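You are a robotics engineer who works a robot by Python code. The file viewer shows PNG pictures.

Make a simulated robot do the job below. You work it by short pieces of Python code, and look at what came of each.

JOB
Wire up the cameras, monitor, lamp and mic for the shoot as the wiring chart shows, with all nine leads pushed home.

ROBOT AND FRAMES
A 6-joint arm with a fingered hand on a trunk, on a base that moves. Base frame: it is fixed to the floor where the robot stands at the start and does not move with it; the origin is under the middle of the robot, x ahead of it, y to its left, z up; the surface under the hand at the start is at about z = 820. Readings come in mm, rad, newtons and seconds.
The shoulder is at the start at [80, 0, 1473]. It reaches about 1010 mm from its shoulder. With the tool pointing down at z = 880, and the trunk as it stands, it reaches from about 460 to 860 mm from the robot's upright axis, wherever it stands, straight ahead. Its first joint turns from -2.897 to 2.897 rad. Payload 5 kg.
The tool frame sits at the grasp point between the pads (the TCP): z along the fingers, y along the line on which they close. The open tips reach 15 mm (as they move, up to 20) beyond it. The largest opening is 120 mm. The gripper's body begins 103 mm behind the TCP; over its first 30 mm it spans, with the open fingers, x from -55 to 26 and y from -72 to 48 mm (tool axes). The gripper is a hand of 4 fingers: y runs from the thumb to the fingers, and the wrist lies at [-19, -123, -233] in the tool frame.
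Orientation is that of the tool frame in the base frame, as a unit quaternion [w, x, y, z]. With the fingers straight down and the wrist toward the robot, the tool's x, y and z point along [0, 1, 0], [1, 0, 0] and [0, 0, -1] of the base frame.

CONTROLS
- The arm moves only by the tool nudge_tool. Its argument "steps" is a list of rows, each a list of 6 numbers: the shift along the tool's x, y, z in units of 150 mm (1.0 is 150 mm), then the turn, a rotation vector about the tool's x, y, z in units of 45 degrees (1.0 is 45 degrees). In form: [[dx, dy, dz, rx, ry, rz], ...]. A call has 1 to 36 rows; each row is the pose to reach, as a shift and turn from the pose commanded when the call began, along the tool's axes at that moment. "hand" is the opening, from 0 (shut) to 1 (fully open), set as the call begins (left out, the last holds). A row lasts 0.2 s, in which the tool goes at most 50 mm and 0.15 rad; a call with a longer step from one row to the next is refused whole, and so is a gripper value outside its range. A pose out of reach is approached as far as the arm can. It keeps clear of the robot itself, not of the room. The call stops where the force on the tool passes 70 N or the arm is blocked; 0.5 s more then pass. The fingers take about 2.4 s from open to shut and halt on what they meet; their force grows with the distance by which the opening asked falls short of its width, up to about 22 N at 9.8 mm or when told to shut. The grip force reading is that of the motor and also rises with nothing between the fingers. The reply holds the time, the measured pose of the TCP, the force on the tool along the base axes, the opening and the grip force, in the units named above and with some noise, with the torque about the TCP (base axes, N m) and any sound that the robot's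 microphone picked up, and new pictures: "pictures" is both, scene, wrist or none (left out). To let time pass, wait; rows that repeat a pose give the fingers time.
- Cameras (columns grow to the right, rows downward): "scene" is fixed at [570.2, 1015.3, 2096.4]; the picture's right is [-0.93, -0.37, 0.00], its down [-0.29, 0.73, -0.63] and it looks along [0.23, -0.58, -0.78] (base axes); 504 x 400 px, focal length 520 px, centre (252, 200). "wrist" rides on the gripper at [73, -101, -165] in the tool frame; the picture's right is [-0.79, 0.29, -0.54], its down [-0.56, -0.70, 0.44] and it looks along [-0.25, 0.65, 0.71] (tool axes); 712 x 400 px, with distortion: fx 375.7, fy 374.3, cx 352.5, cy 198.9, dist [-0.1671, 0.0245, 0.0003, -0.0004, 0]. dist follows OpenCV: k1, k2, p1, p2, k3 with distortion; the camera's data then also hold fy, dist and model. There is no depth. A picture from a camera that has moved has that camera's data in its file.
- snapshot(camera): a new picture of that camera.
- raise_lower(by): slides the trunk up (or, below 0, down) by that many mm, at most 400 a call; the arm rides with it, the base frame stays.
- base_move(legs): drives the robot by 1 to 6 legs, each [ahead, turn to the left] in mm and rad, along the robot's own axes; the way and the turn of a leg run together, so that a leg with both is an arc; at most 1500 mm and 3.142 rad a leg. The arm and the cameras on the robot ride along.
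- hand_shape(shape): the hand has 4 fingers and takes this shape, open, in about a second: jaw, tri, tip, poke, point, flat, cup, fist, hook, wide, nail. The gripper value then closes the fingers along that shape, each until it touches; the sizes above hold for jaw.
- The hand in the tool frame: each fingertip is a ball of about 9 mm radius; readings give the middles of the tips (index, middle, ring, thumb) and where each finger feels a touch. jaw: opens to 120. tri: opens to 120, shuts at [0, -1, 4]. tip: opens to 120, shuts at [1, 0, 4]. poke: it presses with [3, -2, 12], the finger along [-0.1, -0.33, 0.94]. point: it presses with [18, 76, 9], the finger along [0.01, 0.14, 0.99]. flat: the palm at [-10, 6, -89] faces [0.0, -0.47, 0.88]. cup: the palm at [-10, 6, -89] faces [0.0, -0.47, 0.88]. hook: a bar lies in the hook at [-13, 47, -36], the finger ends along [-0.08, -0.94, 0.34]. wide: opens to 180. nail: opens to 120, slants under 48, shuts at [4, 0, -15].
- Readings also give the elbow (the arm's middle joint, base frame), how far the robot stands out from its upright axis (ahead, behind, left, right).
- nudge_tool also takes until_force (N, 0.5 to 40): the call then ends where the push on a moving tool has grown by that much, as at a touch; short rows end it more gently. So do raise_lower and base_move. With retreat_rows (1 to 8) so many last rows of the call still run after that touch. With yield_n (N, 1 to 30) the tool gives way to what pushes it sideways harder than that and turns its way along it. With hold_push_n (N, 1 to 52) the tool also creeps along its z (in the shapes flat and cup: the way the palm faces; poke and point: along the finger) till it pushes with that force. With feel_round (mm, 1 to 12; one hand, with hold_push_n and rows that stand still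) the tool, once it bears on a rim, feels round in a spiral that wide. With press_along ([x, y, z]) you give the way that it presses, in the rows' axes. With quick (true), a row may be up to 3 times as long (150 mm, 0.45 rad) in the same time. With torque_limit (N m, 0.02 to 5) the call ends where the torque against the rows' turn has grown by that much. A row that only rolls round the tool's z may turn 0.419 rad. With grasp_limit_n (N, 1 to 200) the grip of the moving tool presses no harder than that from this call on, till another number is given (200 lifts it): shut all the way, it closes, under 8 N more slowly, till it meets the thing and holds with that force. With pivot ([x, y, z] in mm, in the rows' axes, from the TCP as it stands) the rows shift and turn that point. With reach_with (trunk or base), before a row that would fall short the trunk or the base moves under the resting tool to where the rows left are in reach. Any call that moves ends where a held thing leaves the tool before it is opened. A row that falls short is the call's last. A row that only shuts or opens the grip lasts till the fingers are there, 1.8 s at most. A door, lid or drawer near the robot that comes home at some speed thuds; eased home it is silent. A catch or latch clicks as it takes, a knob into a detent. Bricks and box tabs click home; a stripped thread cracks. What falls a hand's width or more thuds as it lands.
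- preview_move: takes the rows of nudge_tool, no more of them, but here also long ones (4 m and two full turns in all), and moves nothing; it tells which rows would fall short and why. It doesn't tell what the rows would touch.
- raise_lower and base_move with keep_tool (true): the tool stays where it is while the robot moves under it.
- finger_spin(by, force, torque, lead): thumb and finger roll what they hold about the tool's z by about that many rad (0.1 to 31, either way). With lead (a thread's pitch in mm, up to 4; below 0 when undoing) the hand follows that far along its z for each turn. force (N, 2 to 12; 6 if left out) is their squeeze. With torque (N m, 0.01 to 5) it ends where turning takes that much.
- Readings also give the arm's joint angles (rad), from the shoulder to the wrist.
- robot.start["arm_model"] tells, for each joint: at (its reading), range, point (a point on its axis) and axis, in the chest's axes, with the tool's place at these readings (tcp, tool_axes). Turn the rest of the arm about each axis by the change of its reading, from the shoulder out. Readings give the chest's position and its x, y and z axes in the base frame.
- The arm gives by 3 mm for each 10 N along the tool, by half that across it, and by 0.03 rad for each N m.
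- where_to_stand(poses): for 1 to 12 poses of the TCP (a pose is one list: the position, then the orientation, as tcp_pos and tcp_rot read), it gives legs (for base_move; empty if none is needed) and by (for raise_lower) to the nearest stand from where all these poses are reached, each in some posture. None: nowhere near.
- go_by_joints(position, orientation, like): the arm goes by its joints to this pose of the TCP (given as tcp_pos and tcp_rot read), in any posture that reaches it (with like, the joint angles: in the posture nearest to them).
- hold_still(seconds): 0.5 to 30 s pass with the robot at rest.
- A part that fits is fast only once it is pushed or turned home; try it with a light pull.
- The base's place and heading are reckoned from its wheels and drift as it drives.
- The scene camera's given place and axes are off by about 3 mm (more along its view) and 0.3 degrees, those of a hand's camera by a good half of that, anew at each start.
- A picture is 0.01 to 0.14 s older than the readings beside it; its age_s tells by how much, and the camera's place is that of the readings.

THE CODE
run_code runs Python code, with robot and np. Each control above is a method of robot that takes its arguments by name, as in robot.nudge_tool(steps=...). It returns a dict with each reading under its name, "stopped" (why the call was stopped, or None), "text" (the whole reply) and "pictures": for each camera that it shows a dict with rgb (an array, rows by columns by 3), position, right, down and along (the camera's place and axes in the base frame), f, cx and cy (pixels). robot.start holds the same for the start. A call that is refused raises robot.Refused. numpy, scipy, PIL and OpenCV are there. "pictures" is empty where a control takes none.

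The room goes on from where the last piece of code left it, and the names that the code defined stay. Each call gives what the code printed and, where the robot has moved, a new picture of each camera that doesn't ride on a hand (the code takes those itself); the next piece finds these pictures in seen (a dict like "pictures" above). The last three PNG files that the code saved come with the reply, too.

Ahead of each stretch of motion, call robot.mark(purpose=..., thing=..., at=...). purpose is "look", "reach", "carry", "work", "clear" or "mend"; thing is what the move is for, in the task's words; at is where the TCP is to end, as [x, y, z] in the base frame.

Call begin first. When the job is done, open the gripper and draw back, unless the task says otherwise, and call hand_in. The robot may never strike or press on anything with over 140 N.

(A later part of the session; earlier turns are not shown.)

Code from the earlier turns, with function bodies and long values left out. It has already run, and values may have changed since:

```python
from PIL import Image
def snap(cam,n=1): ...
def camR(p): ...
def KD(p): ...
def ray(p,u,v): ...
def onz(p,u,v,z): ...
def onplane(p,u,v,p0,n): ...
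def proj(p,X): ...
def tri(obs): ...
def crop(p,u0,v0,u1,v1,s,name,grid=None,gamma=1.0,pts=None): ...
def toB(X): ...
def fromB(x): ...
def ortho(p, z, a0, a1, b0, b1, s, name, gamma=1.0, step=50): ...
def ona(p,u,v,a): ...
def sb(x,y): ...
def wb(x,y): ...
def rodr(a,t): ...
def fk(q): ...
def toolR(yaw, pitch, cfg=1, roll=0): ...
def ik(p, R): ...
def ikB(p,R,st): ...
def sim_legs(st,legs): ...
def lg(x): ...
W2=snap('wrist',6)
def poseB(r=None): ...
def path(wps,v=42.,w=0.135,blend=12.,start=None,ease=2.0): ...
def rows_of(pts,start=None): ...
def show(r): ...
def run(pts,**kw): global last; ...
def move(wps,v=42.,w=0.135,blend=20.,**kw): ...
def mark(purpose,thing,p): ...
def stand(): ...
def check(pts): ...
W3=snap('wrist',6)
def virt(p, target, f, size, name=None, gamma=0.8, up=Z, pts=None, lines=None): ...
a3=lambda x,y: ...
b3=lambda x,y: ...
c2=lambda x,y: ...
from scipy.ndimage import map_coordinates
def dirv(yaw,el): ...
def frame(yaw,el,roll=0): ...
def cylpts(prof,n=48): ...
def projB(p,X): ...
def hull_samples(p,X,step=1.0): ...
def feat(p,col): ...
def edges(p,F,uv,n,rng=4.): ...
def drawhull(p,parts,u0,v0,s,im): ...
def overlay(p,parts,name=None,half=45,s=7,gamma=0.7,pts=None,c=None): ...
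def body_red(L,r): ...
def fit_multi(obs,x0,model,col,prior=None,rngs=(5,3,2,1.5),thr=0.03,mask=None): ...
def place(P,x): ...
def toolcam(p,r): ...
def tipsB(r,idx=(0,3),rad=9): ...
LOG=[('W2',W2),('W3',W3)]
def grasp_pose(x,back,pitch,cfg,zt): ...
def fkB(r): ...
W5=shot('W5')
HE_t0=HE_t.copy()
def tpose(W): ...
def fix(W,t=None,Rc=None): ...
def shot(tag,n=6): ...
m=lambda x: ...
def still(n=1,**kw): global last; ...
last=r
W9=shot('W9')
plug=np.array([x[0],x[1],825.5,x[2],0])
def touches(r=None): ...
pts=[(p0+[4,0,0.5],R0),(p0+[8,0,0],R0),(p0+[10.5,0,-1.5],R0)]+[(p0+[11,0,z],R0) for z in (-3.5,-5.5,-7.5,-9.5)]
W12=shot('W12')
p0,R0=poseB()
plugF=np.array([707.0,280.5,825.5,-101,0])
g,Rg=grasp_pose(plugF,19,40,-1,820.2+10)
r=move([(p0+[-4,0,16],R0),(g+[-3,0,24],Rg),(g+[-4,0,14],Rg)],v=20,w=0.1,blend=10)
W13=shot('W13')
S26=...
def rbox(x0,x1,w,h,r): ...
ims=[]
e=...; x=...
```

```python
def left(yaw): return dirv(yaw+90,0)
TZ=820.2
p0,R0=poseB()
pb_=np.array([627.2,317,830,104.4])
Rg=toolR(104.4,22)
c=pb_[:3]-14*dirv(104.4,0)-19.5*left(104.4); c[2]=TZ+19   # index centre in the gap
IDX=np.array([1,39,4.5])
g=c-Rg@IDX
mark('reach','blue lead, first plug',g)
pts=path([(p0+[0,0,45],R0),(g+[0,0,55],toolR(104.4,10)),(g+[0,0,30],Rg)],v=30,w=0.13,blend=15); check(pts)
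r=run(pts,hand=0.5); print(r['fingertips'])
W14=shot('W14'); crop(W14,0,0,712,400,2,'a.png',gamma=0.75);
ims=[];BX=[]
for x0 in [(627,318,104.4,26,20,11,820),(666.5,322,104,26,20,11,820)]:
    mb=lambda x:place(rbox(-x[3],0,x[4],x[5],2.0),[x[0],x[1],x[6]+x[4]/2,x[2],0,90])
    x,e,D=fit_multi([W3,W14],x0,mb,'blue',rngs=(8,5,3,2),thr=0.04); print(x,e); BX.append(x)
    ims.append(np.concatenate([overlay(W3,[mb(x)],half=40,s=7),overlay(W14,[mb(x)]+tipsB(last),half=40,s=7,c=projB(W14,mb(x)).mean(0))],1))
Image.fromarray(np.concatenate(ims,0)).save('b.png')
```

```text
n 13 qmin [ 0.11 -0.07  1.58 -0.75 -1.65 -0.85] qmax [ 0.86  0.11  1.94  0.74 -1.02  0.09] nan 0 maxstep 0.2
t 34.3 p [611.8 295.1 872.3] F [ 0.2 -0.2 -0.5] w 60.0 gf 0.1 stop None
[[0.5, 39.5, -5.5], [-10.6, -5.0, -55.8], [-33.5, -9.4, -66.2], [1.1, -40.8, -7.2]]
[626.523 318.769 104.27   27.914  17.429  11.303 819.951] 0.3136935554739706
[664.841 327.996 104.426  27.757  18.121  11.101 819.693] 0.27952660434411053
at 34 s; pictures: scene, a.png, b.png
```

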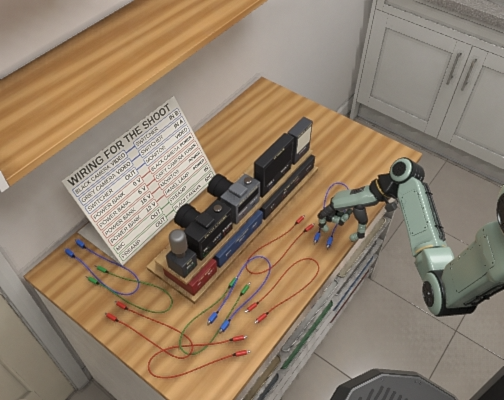

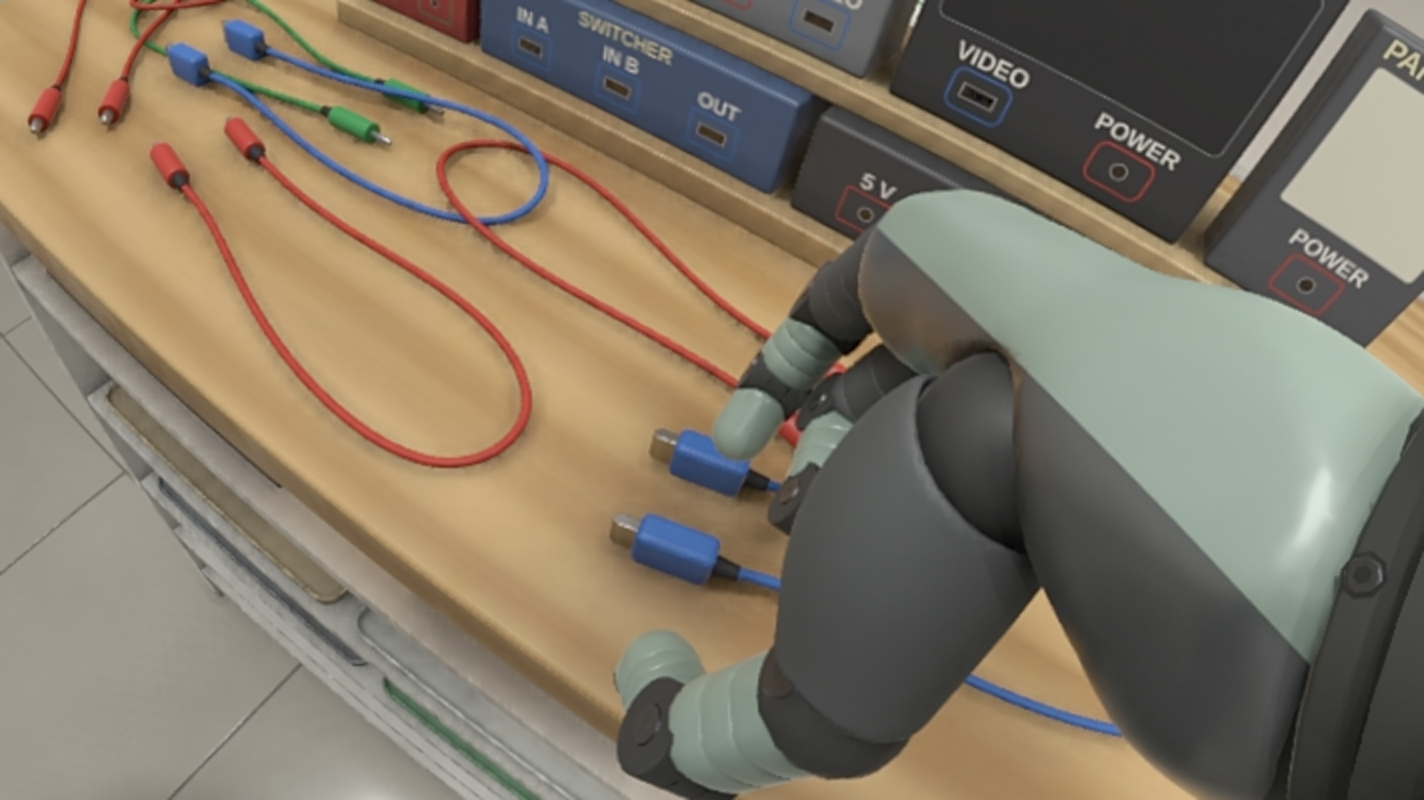

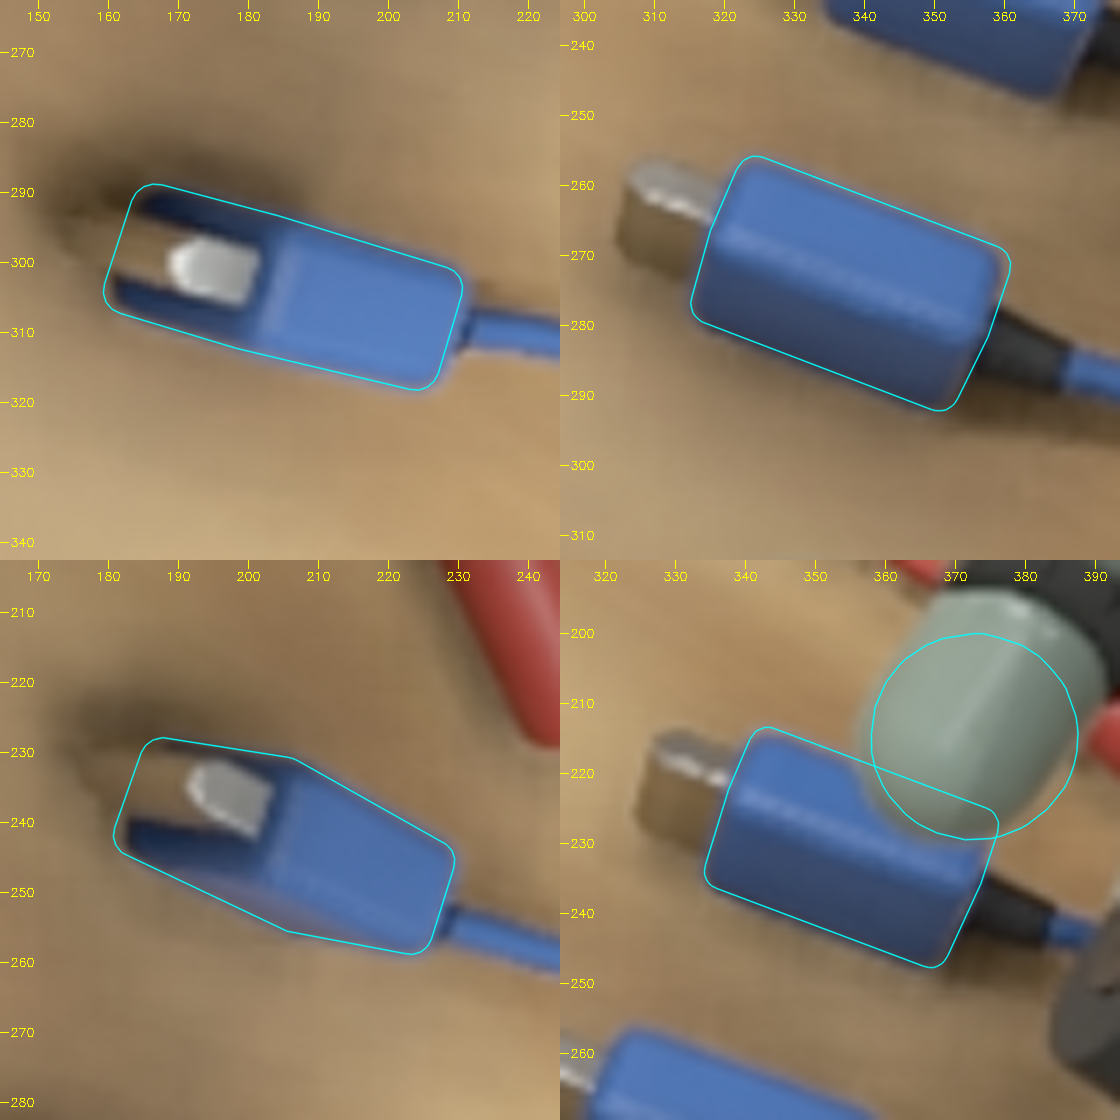

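```python
pb_=np.array([626.5,318.8,829,104.3]); lf=left(104.3)
IDX=np.array([0.5,39.5,-5.5])
c=pb_[:3]-15*dirv(104.3,0)-17.5*lf; c[2]=TZ+19.5
g=c-Rg@IDX
mark('work','blue lead, first plug: tip it flat',g+19*lf)
pts=[(g+[0,0,22],Rg),(g+[0,0,9],Rg),(g+[0,0,2],Rg),(g+2*lf,Rg),(g+7*lf,Rg),(g+13*lf,Rg),(g+18*lf+[0,0,1],Rg),(g+21*lf+[0,0,6],Rg)]
r=run(pts); print(touches())
W15=shot('W15'); crop(W15,200,120,480,400,4,'a.png',gamma=0.75);
```

```text
t 36.3 p [589.5 296.5 841.9] F [-0.4  1.  -0.2] w 60.0 gf 0.1 stop None
[]
at 36 s; pictures: scene, a.png
```

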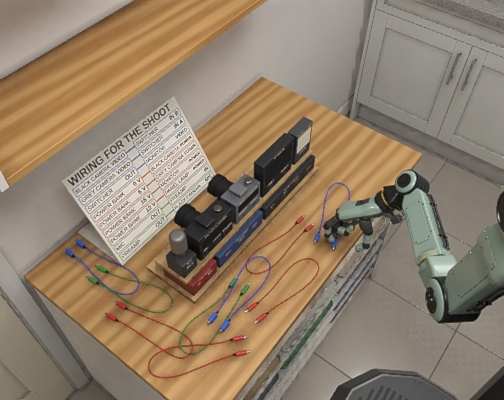

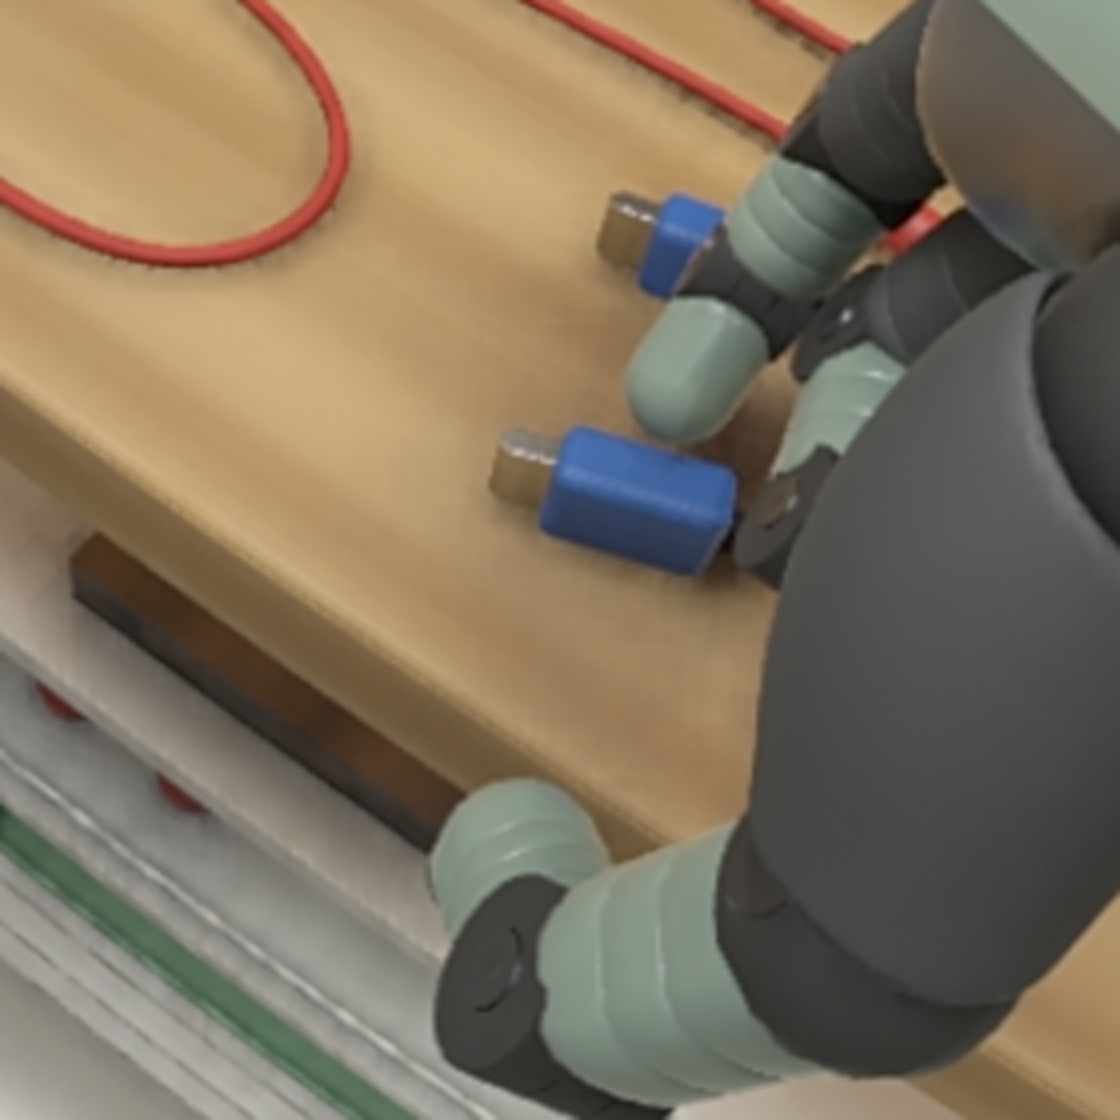

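```python
BL,BW,BH=27.6,17.6,11.0
BB=rbox(-BL,0,BW,BH,2.0)
def blue_on_table(x):   # a,b,yaw,roll
    r_=np.radians(x[3]); h=(BW/2-2)*abs(np.sin(r_))+(BH/2-2)*abs(np.cos(r_))+2
    return place(BB,[x[0],x[1],TZ-0.2+h,x[2],0,x[3]])
for x0 in [(615,316,104,90),(620,318,104,80)]:
    x,e,D=fit_multi([W15],x0,blue_on_table,'blue',rngs=(12,8,5,3,2),thr=0.04); print(x,e)
overlay(W15,[blue_on_table(x)]+tipsB(last),'a.png',half=50,s=7,c=projB(W15,blue_on_table(x)).mean(0));
```

```text
[611.715 315.76  110.019  92.712] 0.21540276307406003
[611.715 315.777 109.999  92.711] 0.21623083088861744
at 36 s; pictures: a.png
```

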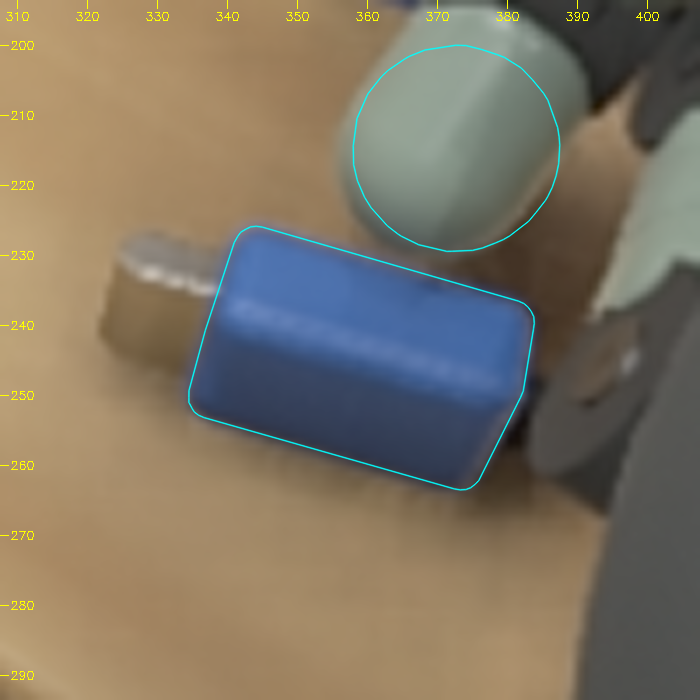

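```python
p0,R0=poseB(); lf=left(110)
c=np.array([611.7,315.8,0])-14*dirv(110,0)+0.5*lf; c[2]=TZ+BW+10
g=c-R0@IDX
print(p0,g)
pts=[(p0+[0,0,5],R0),(g+[0,0,4.5],R0),(g+[0,0,2],R0),(g,R0),(g-[0,0,2],R0),(g-[0,0,4],R0),(g-[0,0,6],R0)]
r=run(pts,until_force=1.5); print(touches(),r['fingertips'])
W16=shot('W16'); overlay(W16,[blue_on_table(x)]+tipsB(last),'a.png',half=50,s=7,c=projB(W16,blue_on_table(x)).mean(0));
```

```text
[589.467 296.507 841.9  ] [577.351 294.313 842.417]
t 37.9 p [576.5 293.3 845. ] F [ 0.4 -0.1  1.6] w 60.2 gf 0.0 stop stopped in row 4: the force on the tool changed by as much as was asked; the commanded pose now lies on the row's line, as far along as the tool got
   | touch: [[-5.2, 37.1, 4.9], -, -, -]
   | stopped in row 4: the force on the tool changed by as much as was asked; the commanded pose now lies on the row's line, as far along as the tool got
[array([613.2, 299.5, 838.7]), None, None, None] [[0.5, 39.5, -5.5], [-10.6, -5.0, -55.8], [-33.5, -9.4, -66.2], [1.1, -40.8, -7.2]]
at 38 s; pictures: scene, a.png
```

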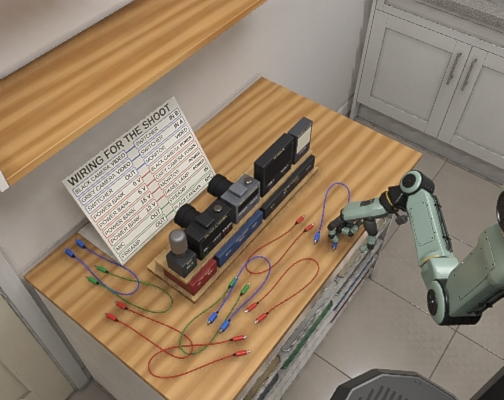

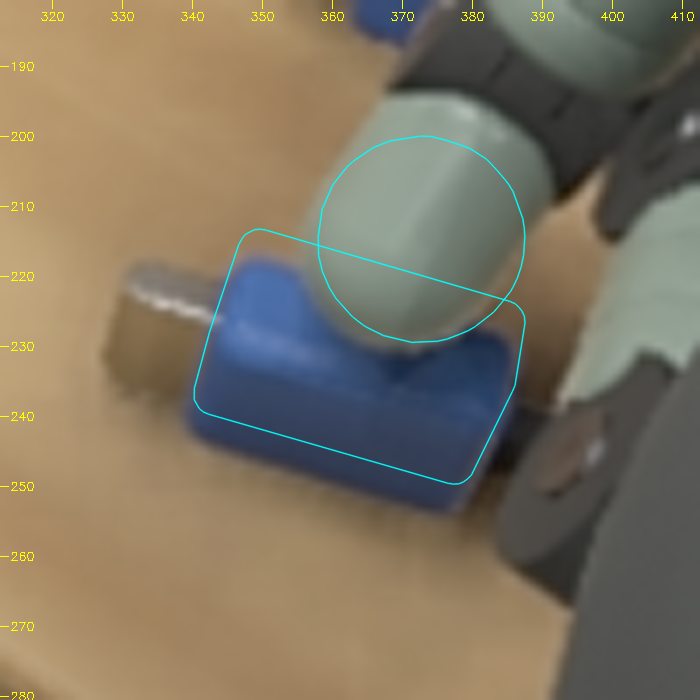

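```python
p0,R0=poseB()
pts=[(p0+1.5*lf+[0,0,-1],R0)]+[(p0+s*lf+[0,0,z],R0) for s,z in [(4,-1),(7,-1),(10,-1),(13,-2),(16,-3),(18,-4)]]
r=run(pts); print(touches(),r['fingertips'])
W17=shot('W17'); crop(W17,260,140,480,360,4,'a.png',gamma=0.75);
```

```text
t 39.6 p [559.7 286.2 841.1] F [-0.4  0.9  0.5] w 59.7 gf 0.1 stop None
[] [[-0.2, 38.9, -4.6], [-10.6, -5.0, -55.8], [-33.5, -9.4, -66.2], [1.1, -40.8, -7.2]]
at 40 s; pictures: scene, a.png
```

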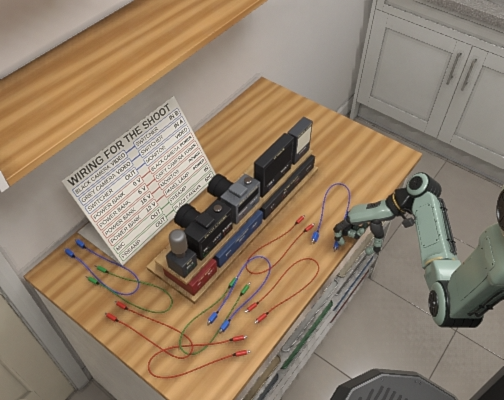

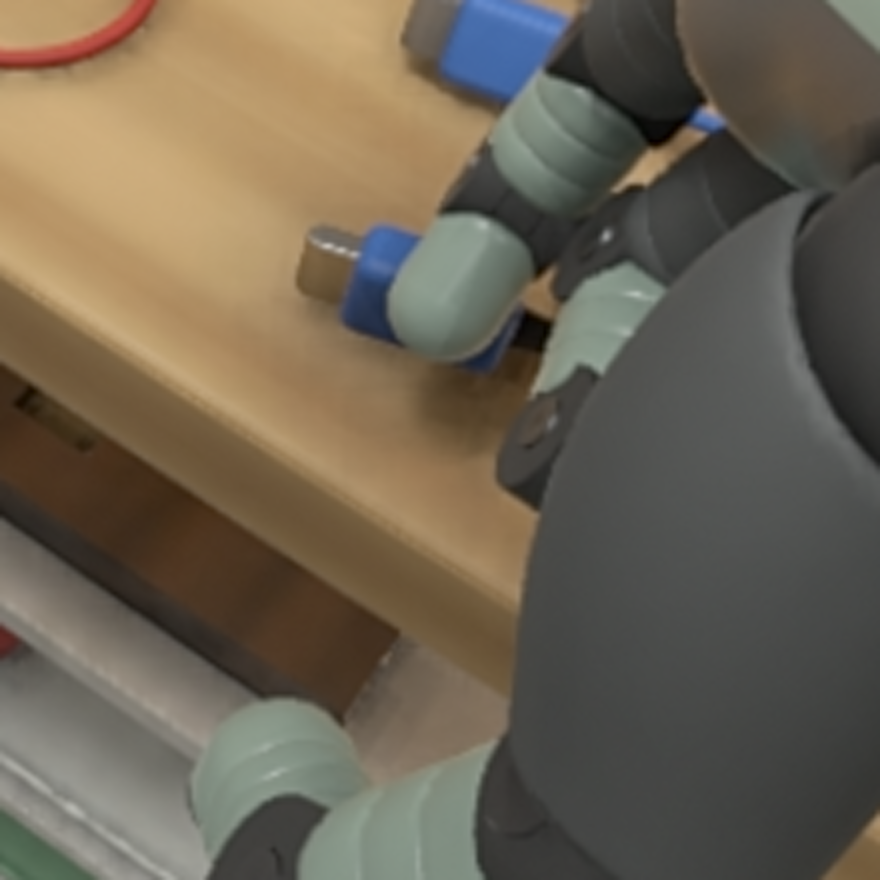

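```python
def notfinger(p,e,n):
    q=e+n*2.5; im=p['f32']; c=np.stack([map_coordinates(im[...,k],[q[:,1],q[:,0]],order=1,mode='nearest') for k in range(3)],1)
    return (c[:,0]-c[:,2])/(c.sum(1)+30)>0.1
ims=[]
for x0 in [(608,315,108,90),(675,330,104,0)]:
    best=None
    for da in (-6,0,6):
        x,e,D=fit_multi([W17],np.array(x0)+[da,0,0,0],blue_on_table,'blue',rngs=(8,5,3,2),thr=0.04,mask=notfinger,prior=lambda x:np.array([(x[3]-x0[3])/10])); print(x,e,len(D[0][1]))
        if best is None or len(D[0][1])/(e+.2)>best[0]: best=(len(D[0][1])/(e+.2),x)
    x=best[1]; ims.append(overlay(W17,[blue_on_table(x)],half=45,s=7))
Image.fromarray(np.concatenate(ims,1)).save('a.png')
crop(W17,0,0,712,400,2,'b.png',gamma=0.75);
```

```text
[607.137 313.25  104.244  90.479] 0.2701997111211862 91
[607.137 313.249 104.253  90.491] 0.2732774190010635 91
[607.138 313.238 104.274  90.488] 0.2649576300387974 91
[672.23  330.445 107.431 -23.802] 0.3598348442878496 51
[672.229 330.445 107.442 -23.803] 0.36012065867734655 51
[672.229 330.446 107.437 -23.803] 0.3598873541659542 51
at 40 s; pictures: a.png, b.png
```

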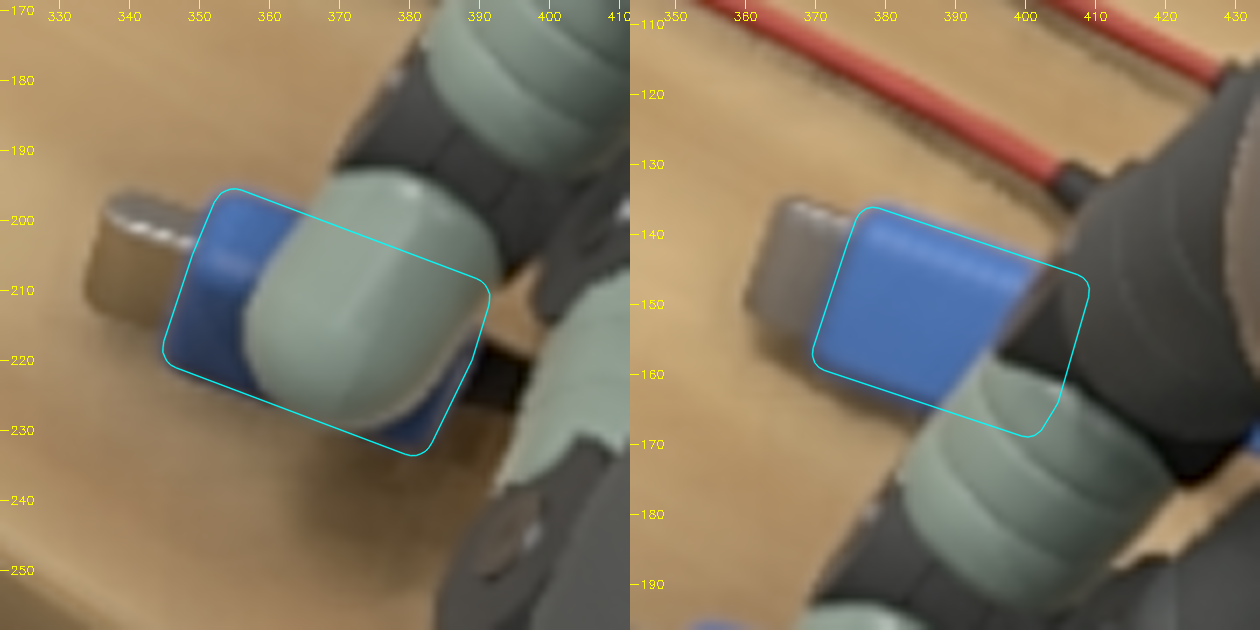

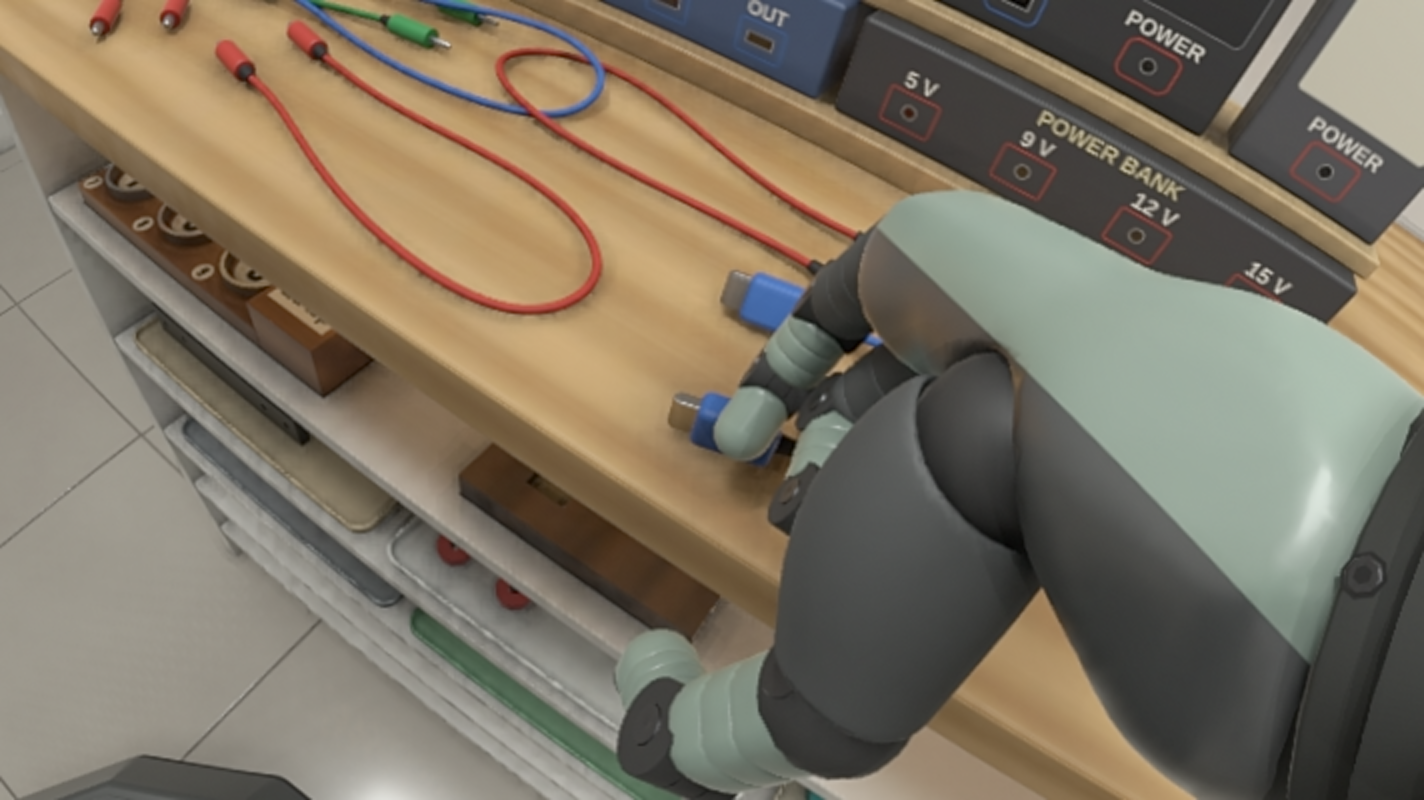

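```python
p0,R0=poseB()
twin=np.array([672.2,330.4,826,107.4,0])
g,Rg=grasp_pose(twin,18,22,1,TZ+11)
mark('reach','blue lead, first plug',g)
r=move([(p0+[-3,0,14],R0),(g+[-20,0,36],Rg),(g+[-4,0,26],Rg)],v=20,w=0.1,blend=10,hand=0.27); print(r['fingertips'])
W18=shot('W18'); crop(W18,220,140,480,400,4,'a.png',gamma=0.75);
def fit_blue(W,x0,rollw=10,rngs=(8,5,3,2)):
    best=None
    for da,db in ((0,0),(-5,0),(5,0),(0,5),(0,-5)):
        try: x,e,D=fit_multi([W],np.array(x0,float)+[da,db,0,0],blue_on_table,'blue',rngs=rngs,thr=0.04,mask=notfinger,prior=lambda x:np.array([(x[3]-x0[3])/rollw]))
        except Exception: continue
        sc=len(D[0][1])/(e+.2)
        if best is None or sc>best[0]: best=(sc,x,e,len(D[0][1]))
    print(best[1],round(best[2],2),best[3]); return best[1]
x=fit_blue(W18,(672,330,107,-15)); overlay(W18,[blue_on_table(x)]+tipsB(last),'b.png',half=60,s=7);
```

```text
t 42.2 p [676.6 317.1 839.2] F [ 0.9 -0.8 -0.5] w 33.1 gf 0.0 stop None
[[2.2, 25.3, -14.5], [-10.7, -4.9, -55.0], [-32.9, -7.9, -66.1], [3.0, -27.2, -17.8]]
[673.06  330.771 105.057  -7.386] 0.26 99
at 42 s; pictures: scene, a.png, b.png
```

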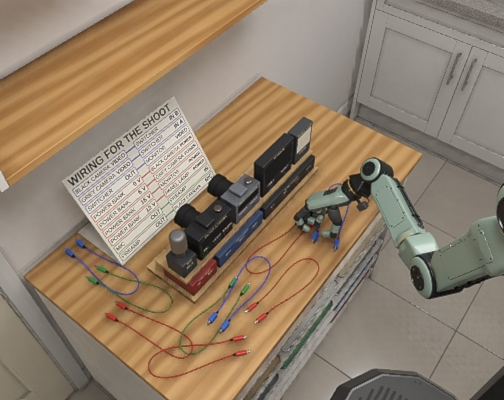

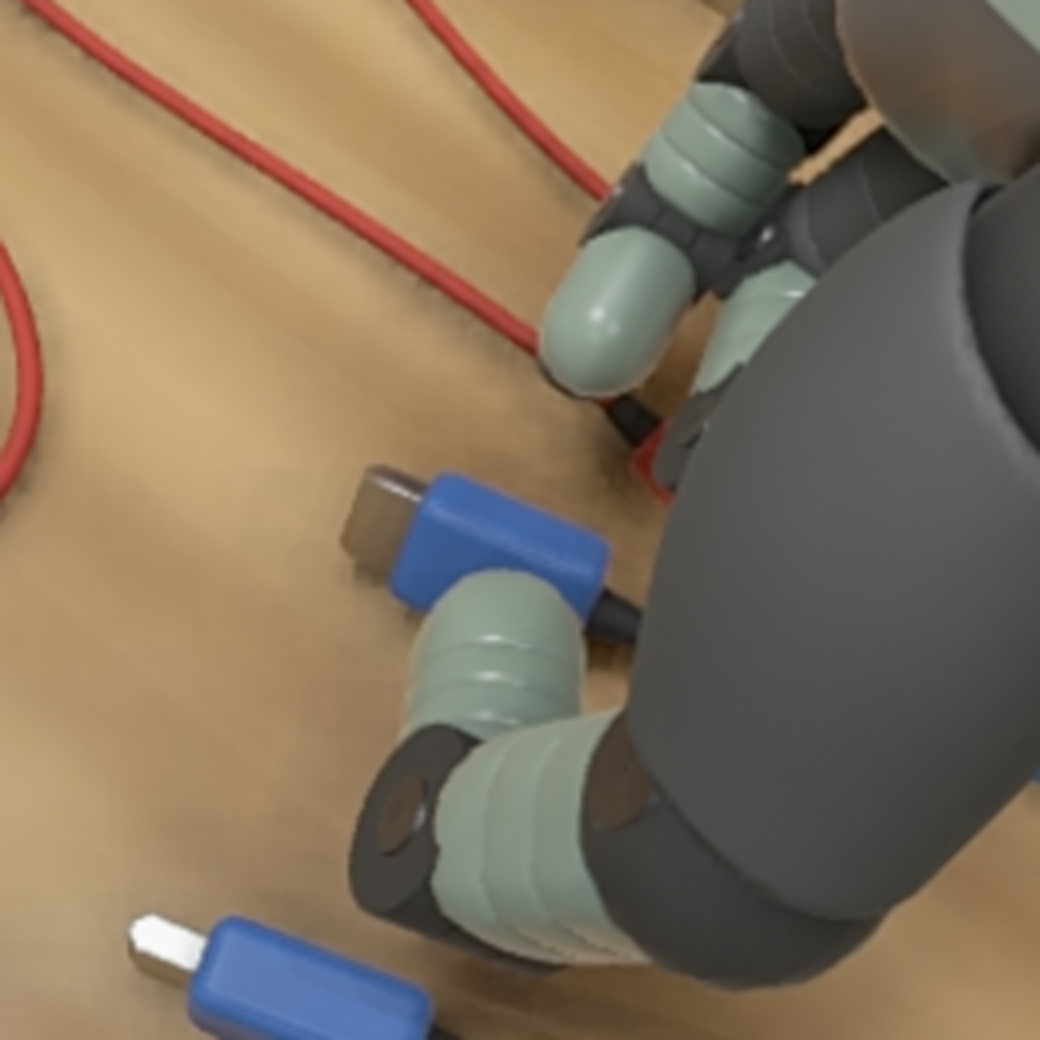

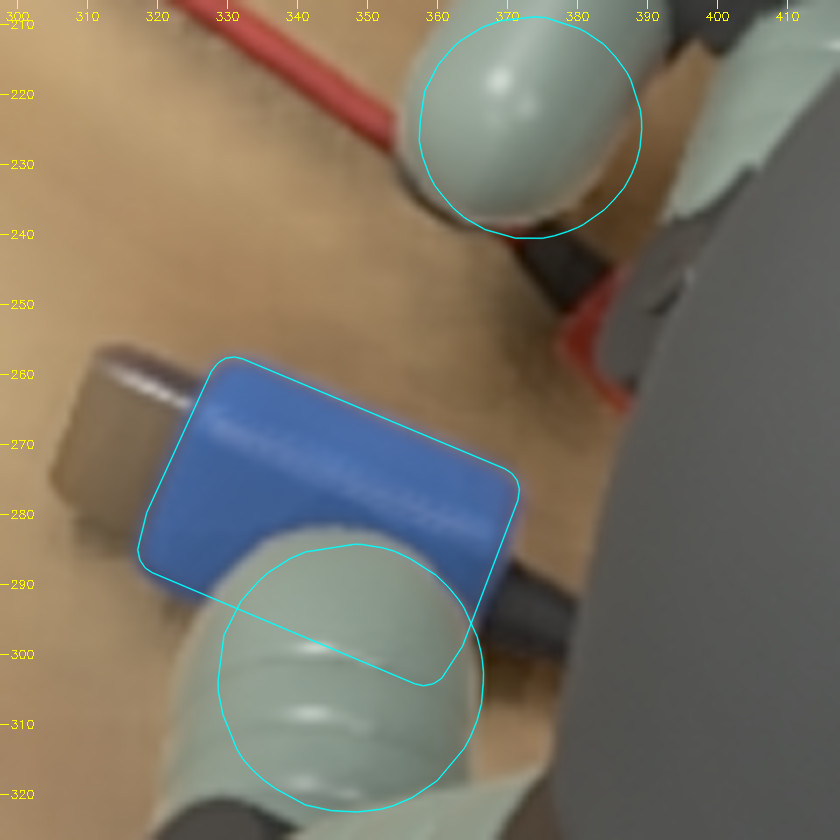

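```python
def blue_parts(x):  # full pose a,b,z,yaw,el,roll
    return [place(BB,x),place(rbox(0,8.5,13,4.5,0.8),x)]
def blue_x(x):
    r_=np.radians(x[3]); h=(BW/2-2)*abs(np.sin(r_))+(BH/2-2)*abs(np.cos(r_))+2
    return np.array([x[0],x[1],TZ-0.2+h,x[2],0,x[3]])
def edge_lines(x):
    # centre lines of the four long rounded edges
    out=[]
    for sy in(-1,1):
        for sz in(-1,1):
            out.append(place(np.array([[-BL+2,sy*(BW/2-.6),sz*(BH/2-.6)],[-2,sy*(BW/2-.6),sz*(BH/2-.6)]]),x))
    return out
ims=[]
for W,x0,rolls in [(W18,(670,330,105),(-30,-50,-70)),(W17,(672,330,105),(-10,-30,-50))]:
    row=[]
    for ro in rolls:
        x=fit_blue(W,x0+(ro,),rollw=0.1); X=blue_x(x)
        row.append(virt(W,place(np.array([[-9.,0,0]]),X)[0],1900,(520,420),lines=edge_lines(X)+[place(np.array([[0,6.5,2.2],[8,6.5,2.2],[8,-6.5,2.2],[0,-6.5,2.2]]),X)])['rgb'])
    ims.append(np.concatenate(row,1))
Image.fromarray(np.concatenate(ims,0)).save('a.png')
crop(W18,0,0,712,400,2,'b.png',gamma=0.75);
```

```text
[672.485 330.634 105.801 -30.   ] 0.3 99
[671.365 330.238 105.108 -50.001] 0.22 104
[671.236 330.258 105.485 -69.996] 0.23 102
[673.388 331.053 109.761 -10.004] 0.55 50
[671.55  330.354 107.92  -29.998] 0.37 51
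[669.28  330.05  114.882 -49.999] 0.9 51
at 42 s; pictures: a.png, b.png
```

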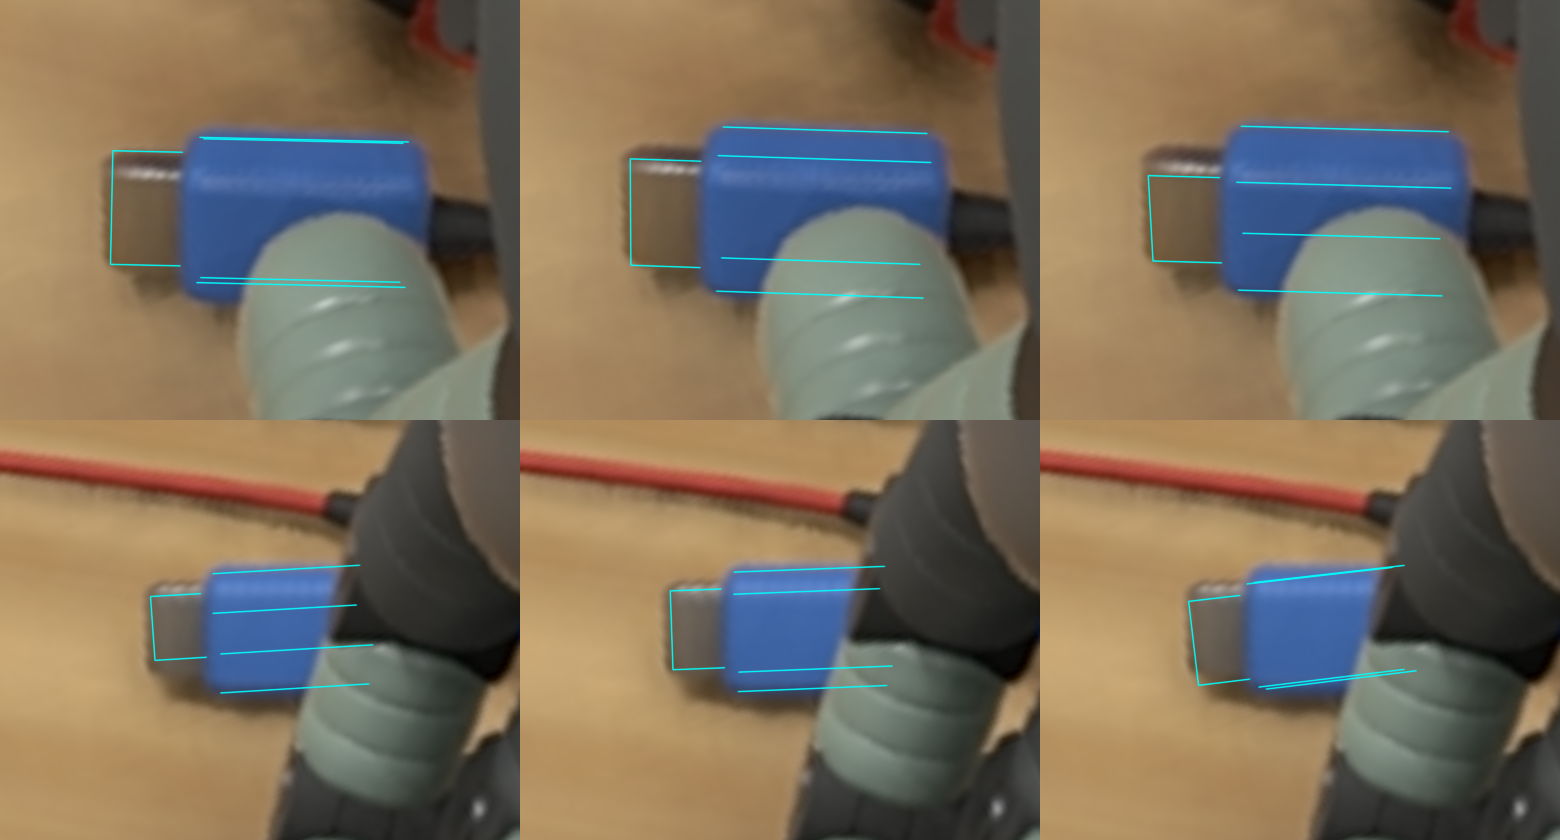

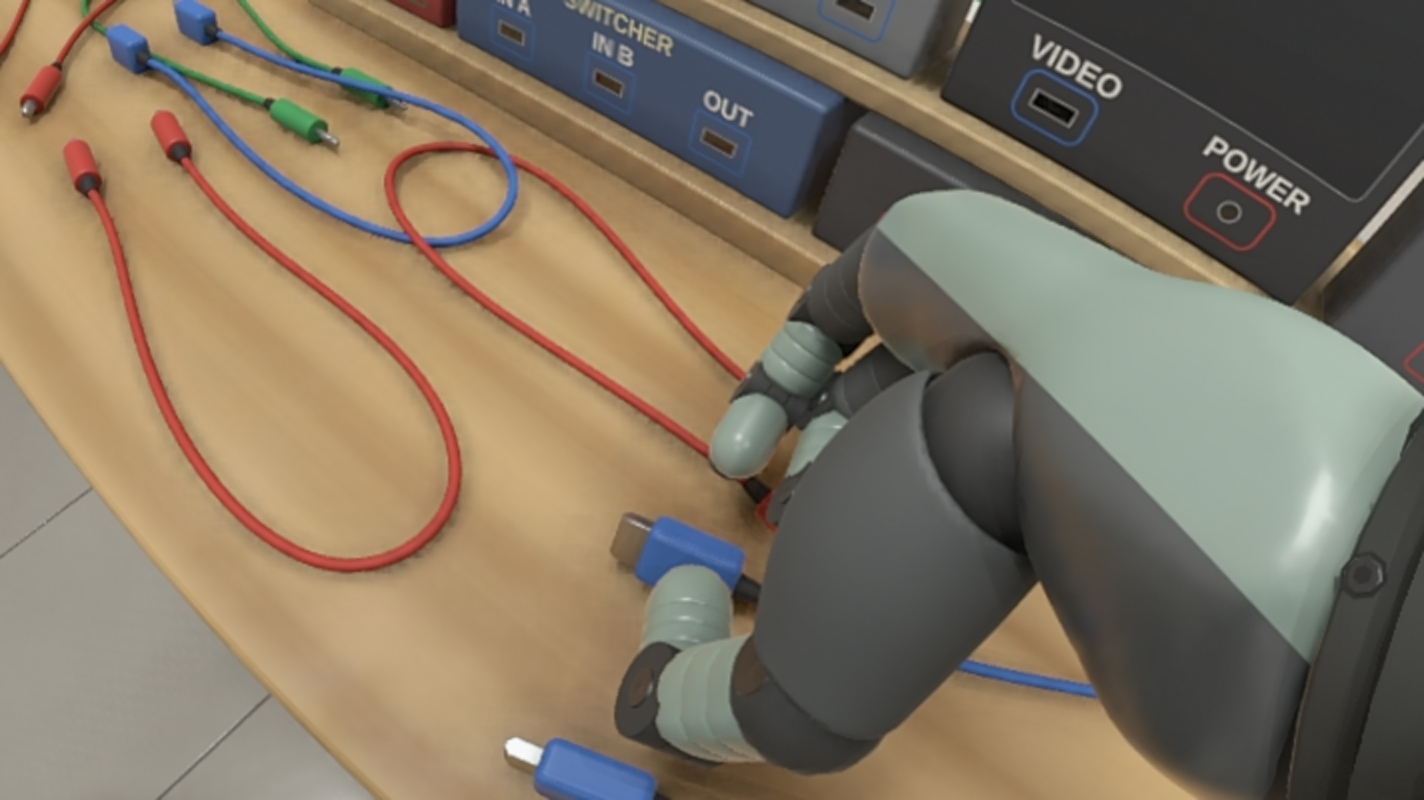

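```python
xf=fit_blue(W18,(605,313,105,110),rollw=3)
p0,R0=poseB()
c1=place(np.array([[-14.,0,0]]),blue_x([671.2,330.2,105.4,-68]))[0]; c2=place(np.array([[-14.,0,0]]),blue_x(xf))[0]; print(c1,c2)
mid=(c1+c2)/2; mid[2]=TZ+19+9+3
Rg=toolR(105,22); PIN=np.array([3.2,-0.8,-15.8])
g=mid-Rg@PIN
mark('work','blue lead: lay both plugs flat',g-[0,0,10])
pts=path([(g+[0,0,5],Rg)],v=18,blend=8)+[(g+[0,0,z],Rg) for z in (2,0,-2,-4,-6,-8)]
r=run(pts,hand=0.22,until_force=1.5); print(touches(),r['fingertips'])
W19=shot('W19'); crop(W19,220,140,480,400,4,'a.png',gamma=0.75);
```

```text
[607.377 313.554 107.137  89.751] 0.13 88
[674.918 316.703 829.616] [611.502 300.176 828.815]
t 45.2 p [641.  309.7 833. ] F [1.  0.9 2.3] w 26.1 gf 0.1 stop stopped in row 9: the force on the tool changed by as much as was asked; the commanded pose now lies on the row's line, as far along as the tool got
   | touch: [[-0.6, 30.6, -8.9], -, -, -]
   | stopped in row 9: the force on the tool changed by as much as was asked; the commanded pose now lies on the row's line, as far along as the tool got
[array([671.6, 313.9, 841.1]), None, None, None] [[4.1, 21.6, -14.9], [-11.0, -3.8, -55.3], [-32.9, -7.9, -66.1], [2.3, -23.4, -16.6]]
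at 45 s; pictures: scene, a.png
```

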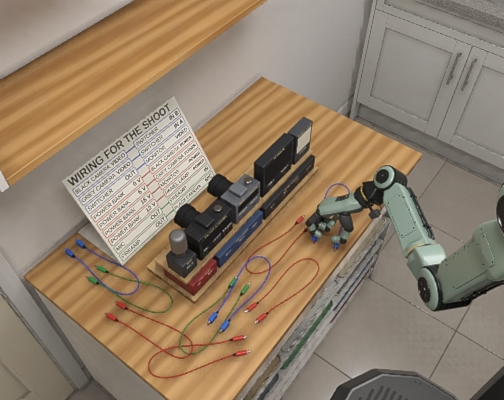

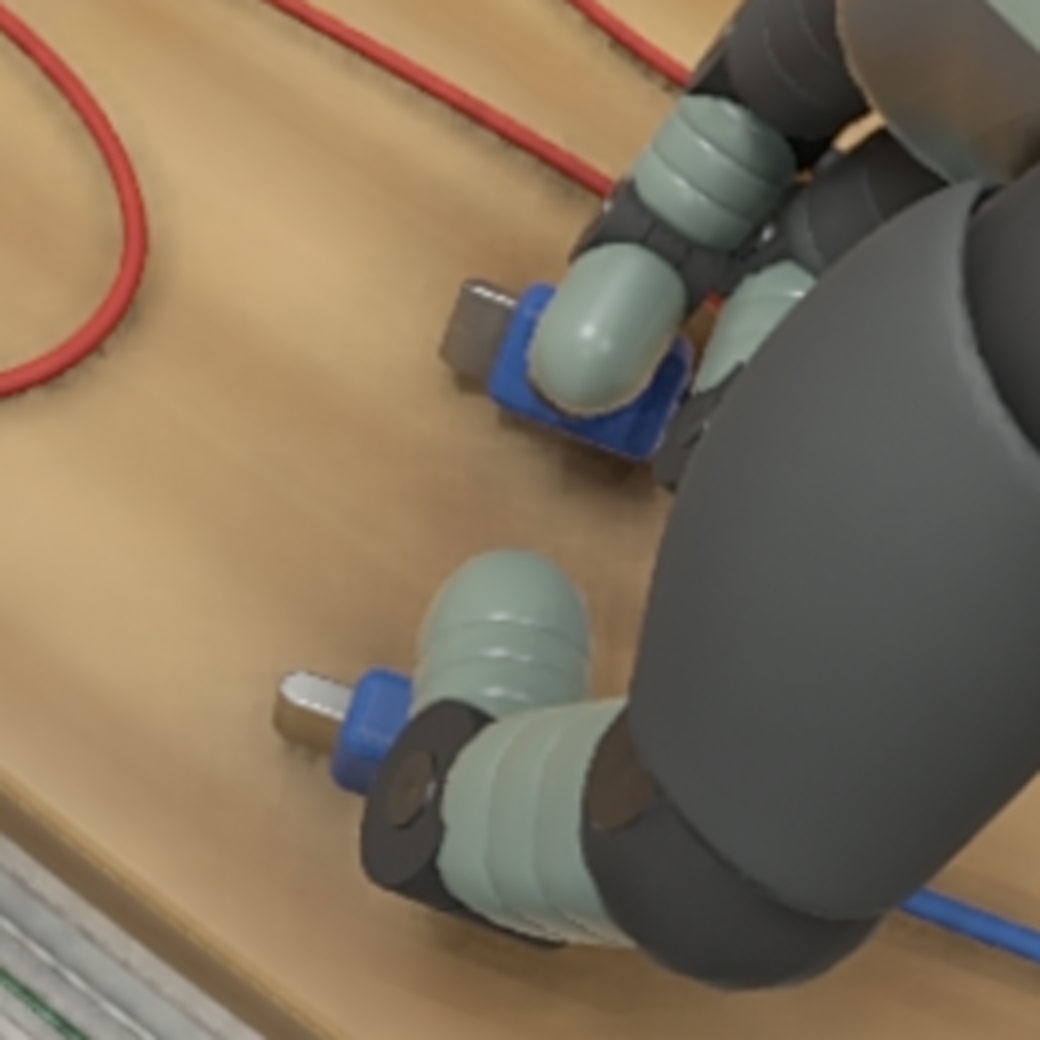

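```python
p0,R0=poseB(); lf=left(105)
r=run([(p0-2*lf+[0,0,-1],R0),(p0-4*lf+[0,0,-3.5],R0),(p0-4*lf+[0,0,-5.5],R0)]); print(touches())
W20=shot('W20',2)
p0,R0=poseB()
r=run([(p0+1*lf,R0),(p0+3*lf+[0,0,-0.5],R0),(p0+4*lf+[0,0,-2.5],R0),(p0+4*lf+[0,0,-4],R0),(p0+4*lf+[0,0,-4.5],R0)],hand=0.38); print(touches(),r['fingertips'])
W21=shot('W21'); Image.fromarray(np.concatenate([crop(W,240,140,460,400,3.5,None,gamma=0.75) for W in (W20,W21)],1)).save('a.png')
```

```text
t 46.3 p [645.3 310.9 829.8] F [0.3 0.8 4.1] w 26.9 gf 0.1 stop None
   | touch: [[-3.1, 41.0, -21.7], -, -, [-1.2, -29.3, -8.3]]
[array([687.7, 311.1, 848.7]), None, None, array([618.1, 299.2, 837.1])]
t 47.8 p [643.8 309.8 830.2] F [ 3.5  1.6 14.3] w 47.0 gf 0.0 stop None
   | touch: [-, -, -, [0.3, -38.6, -9.2]]
[None, None, None, array([607.4, 296.8, 839.3])] [[1.5, 32.1, -14.5], [-11.0, -3.8, -55.3], [-32.9, -7.9, -66.1], [4.4, -33.8, -17.1]]
at 48 s; pictures: scene, a.png
```

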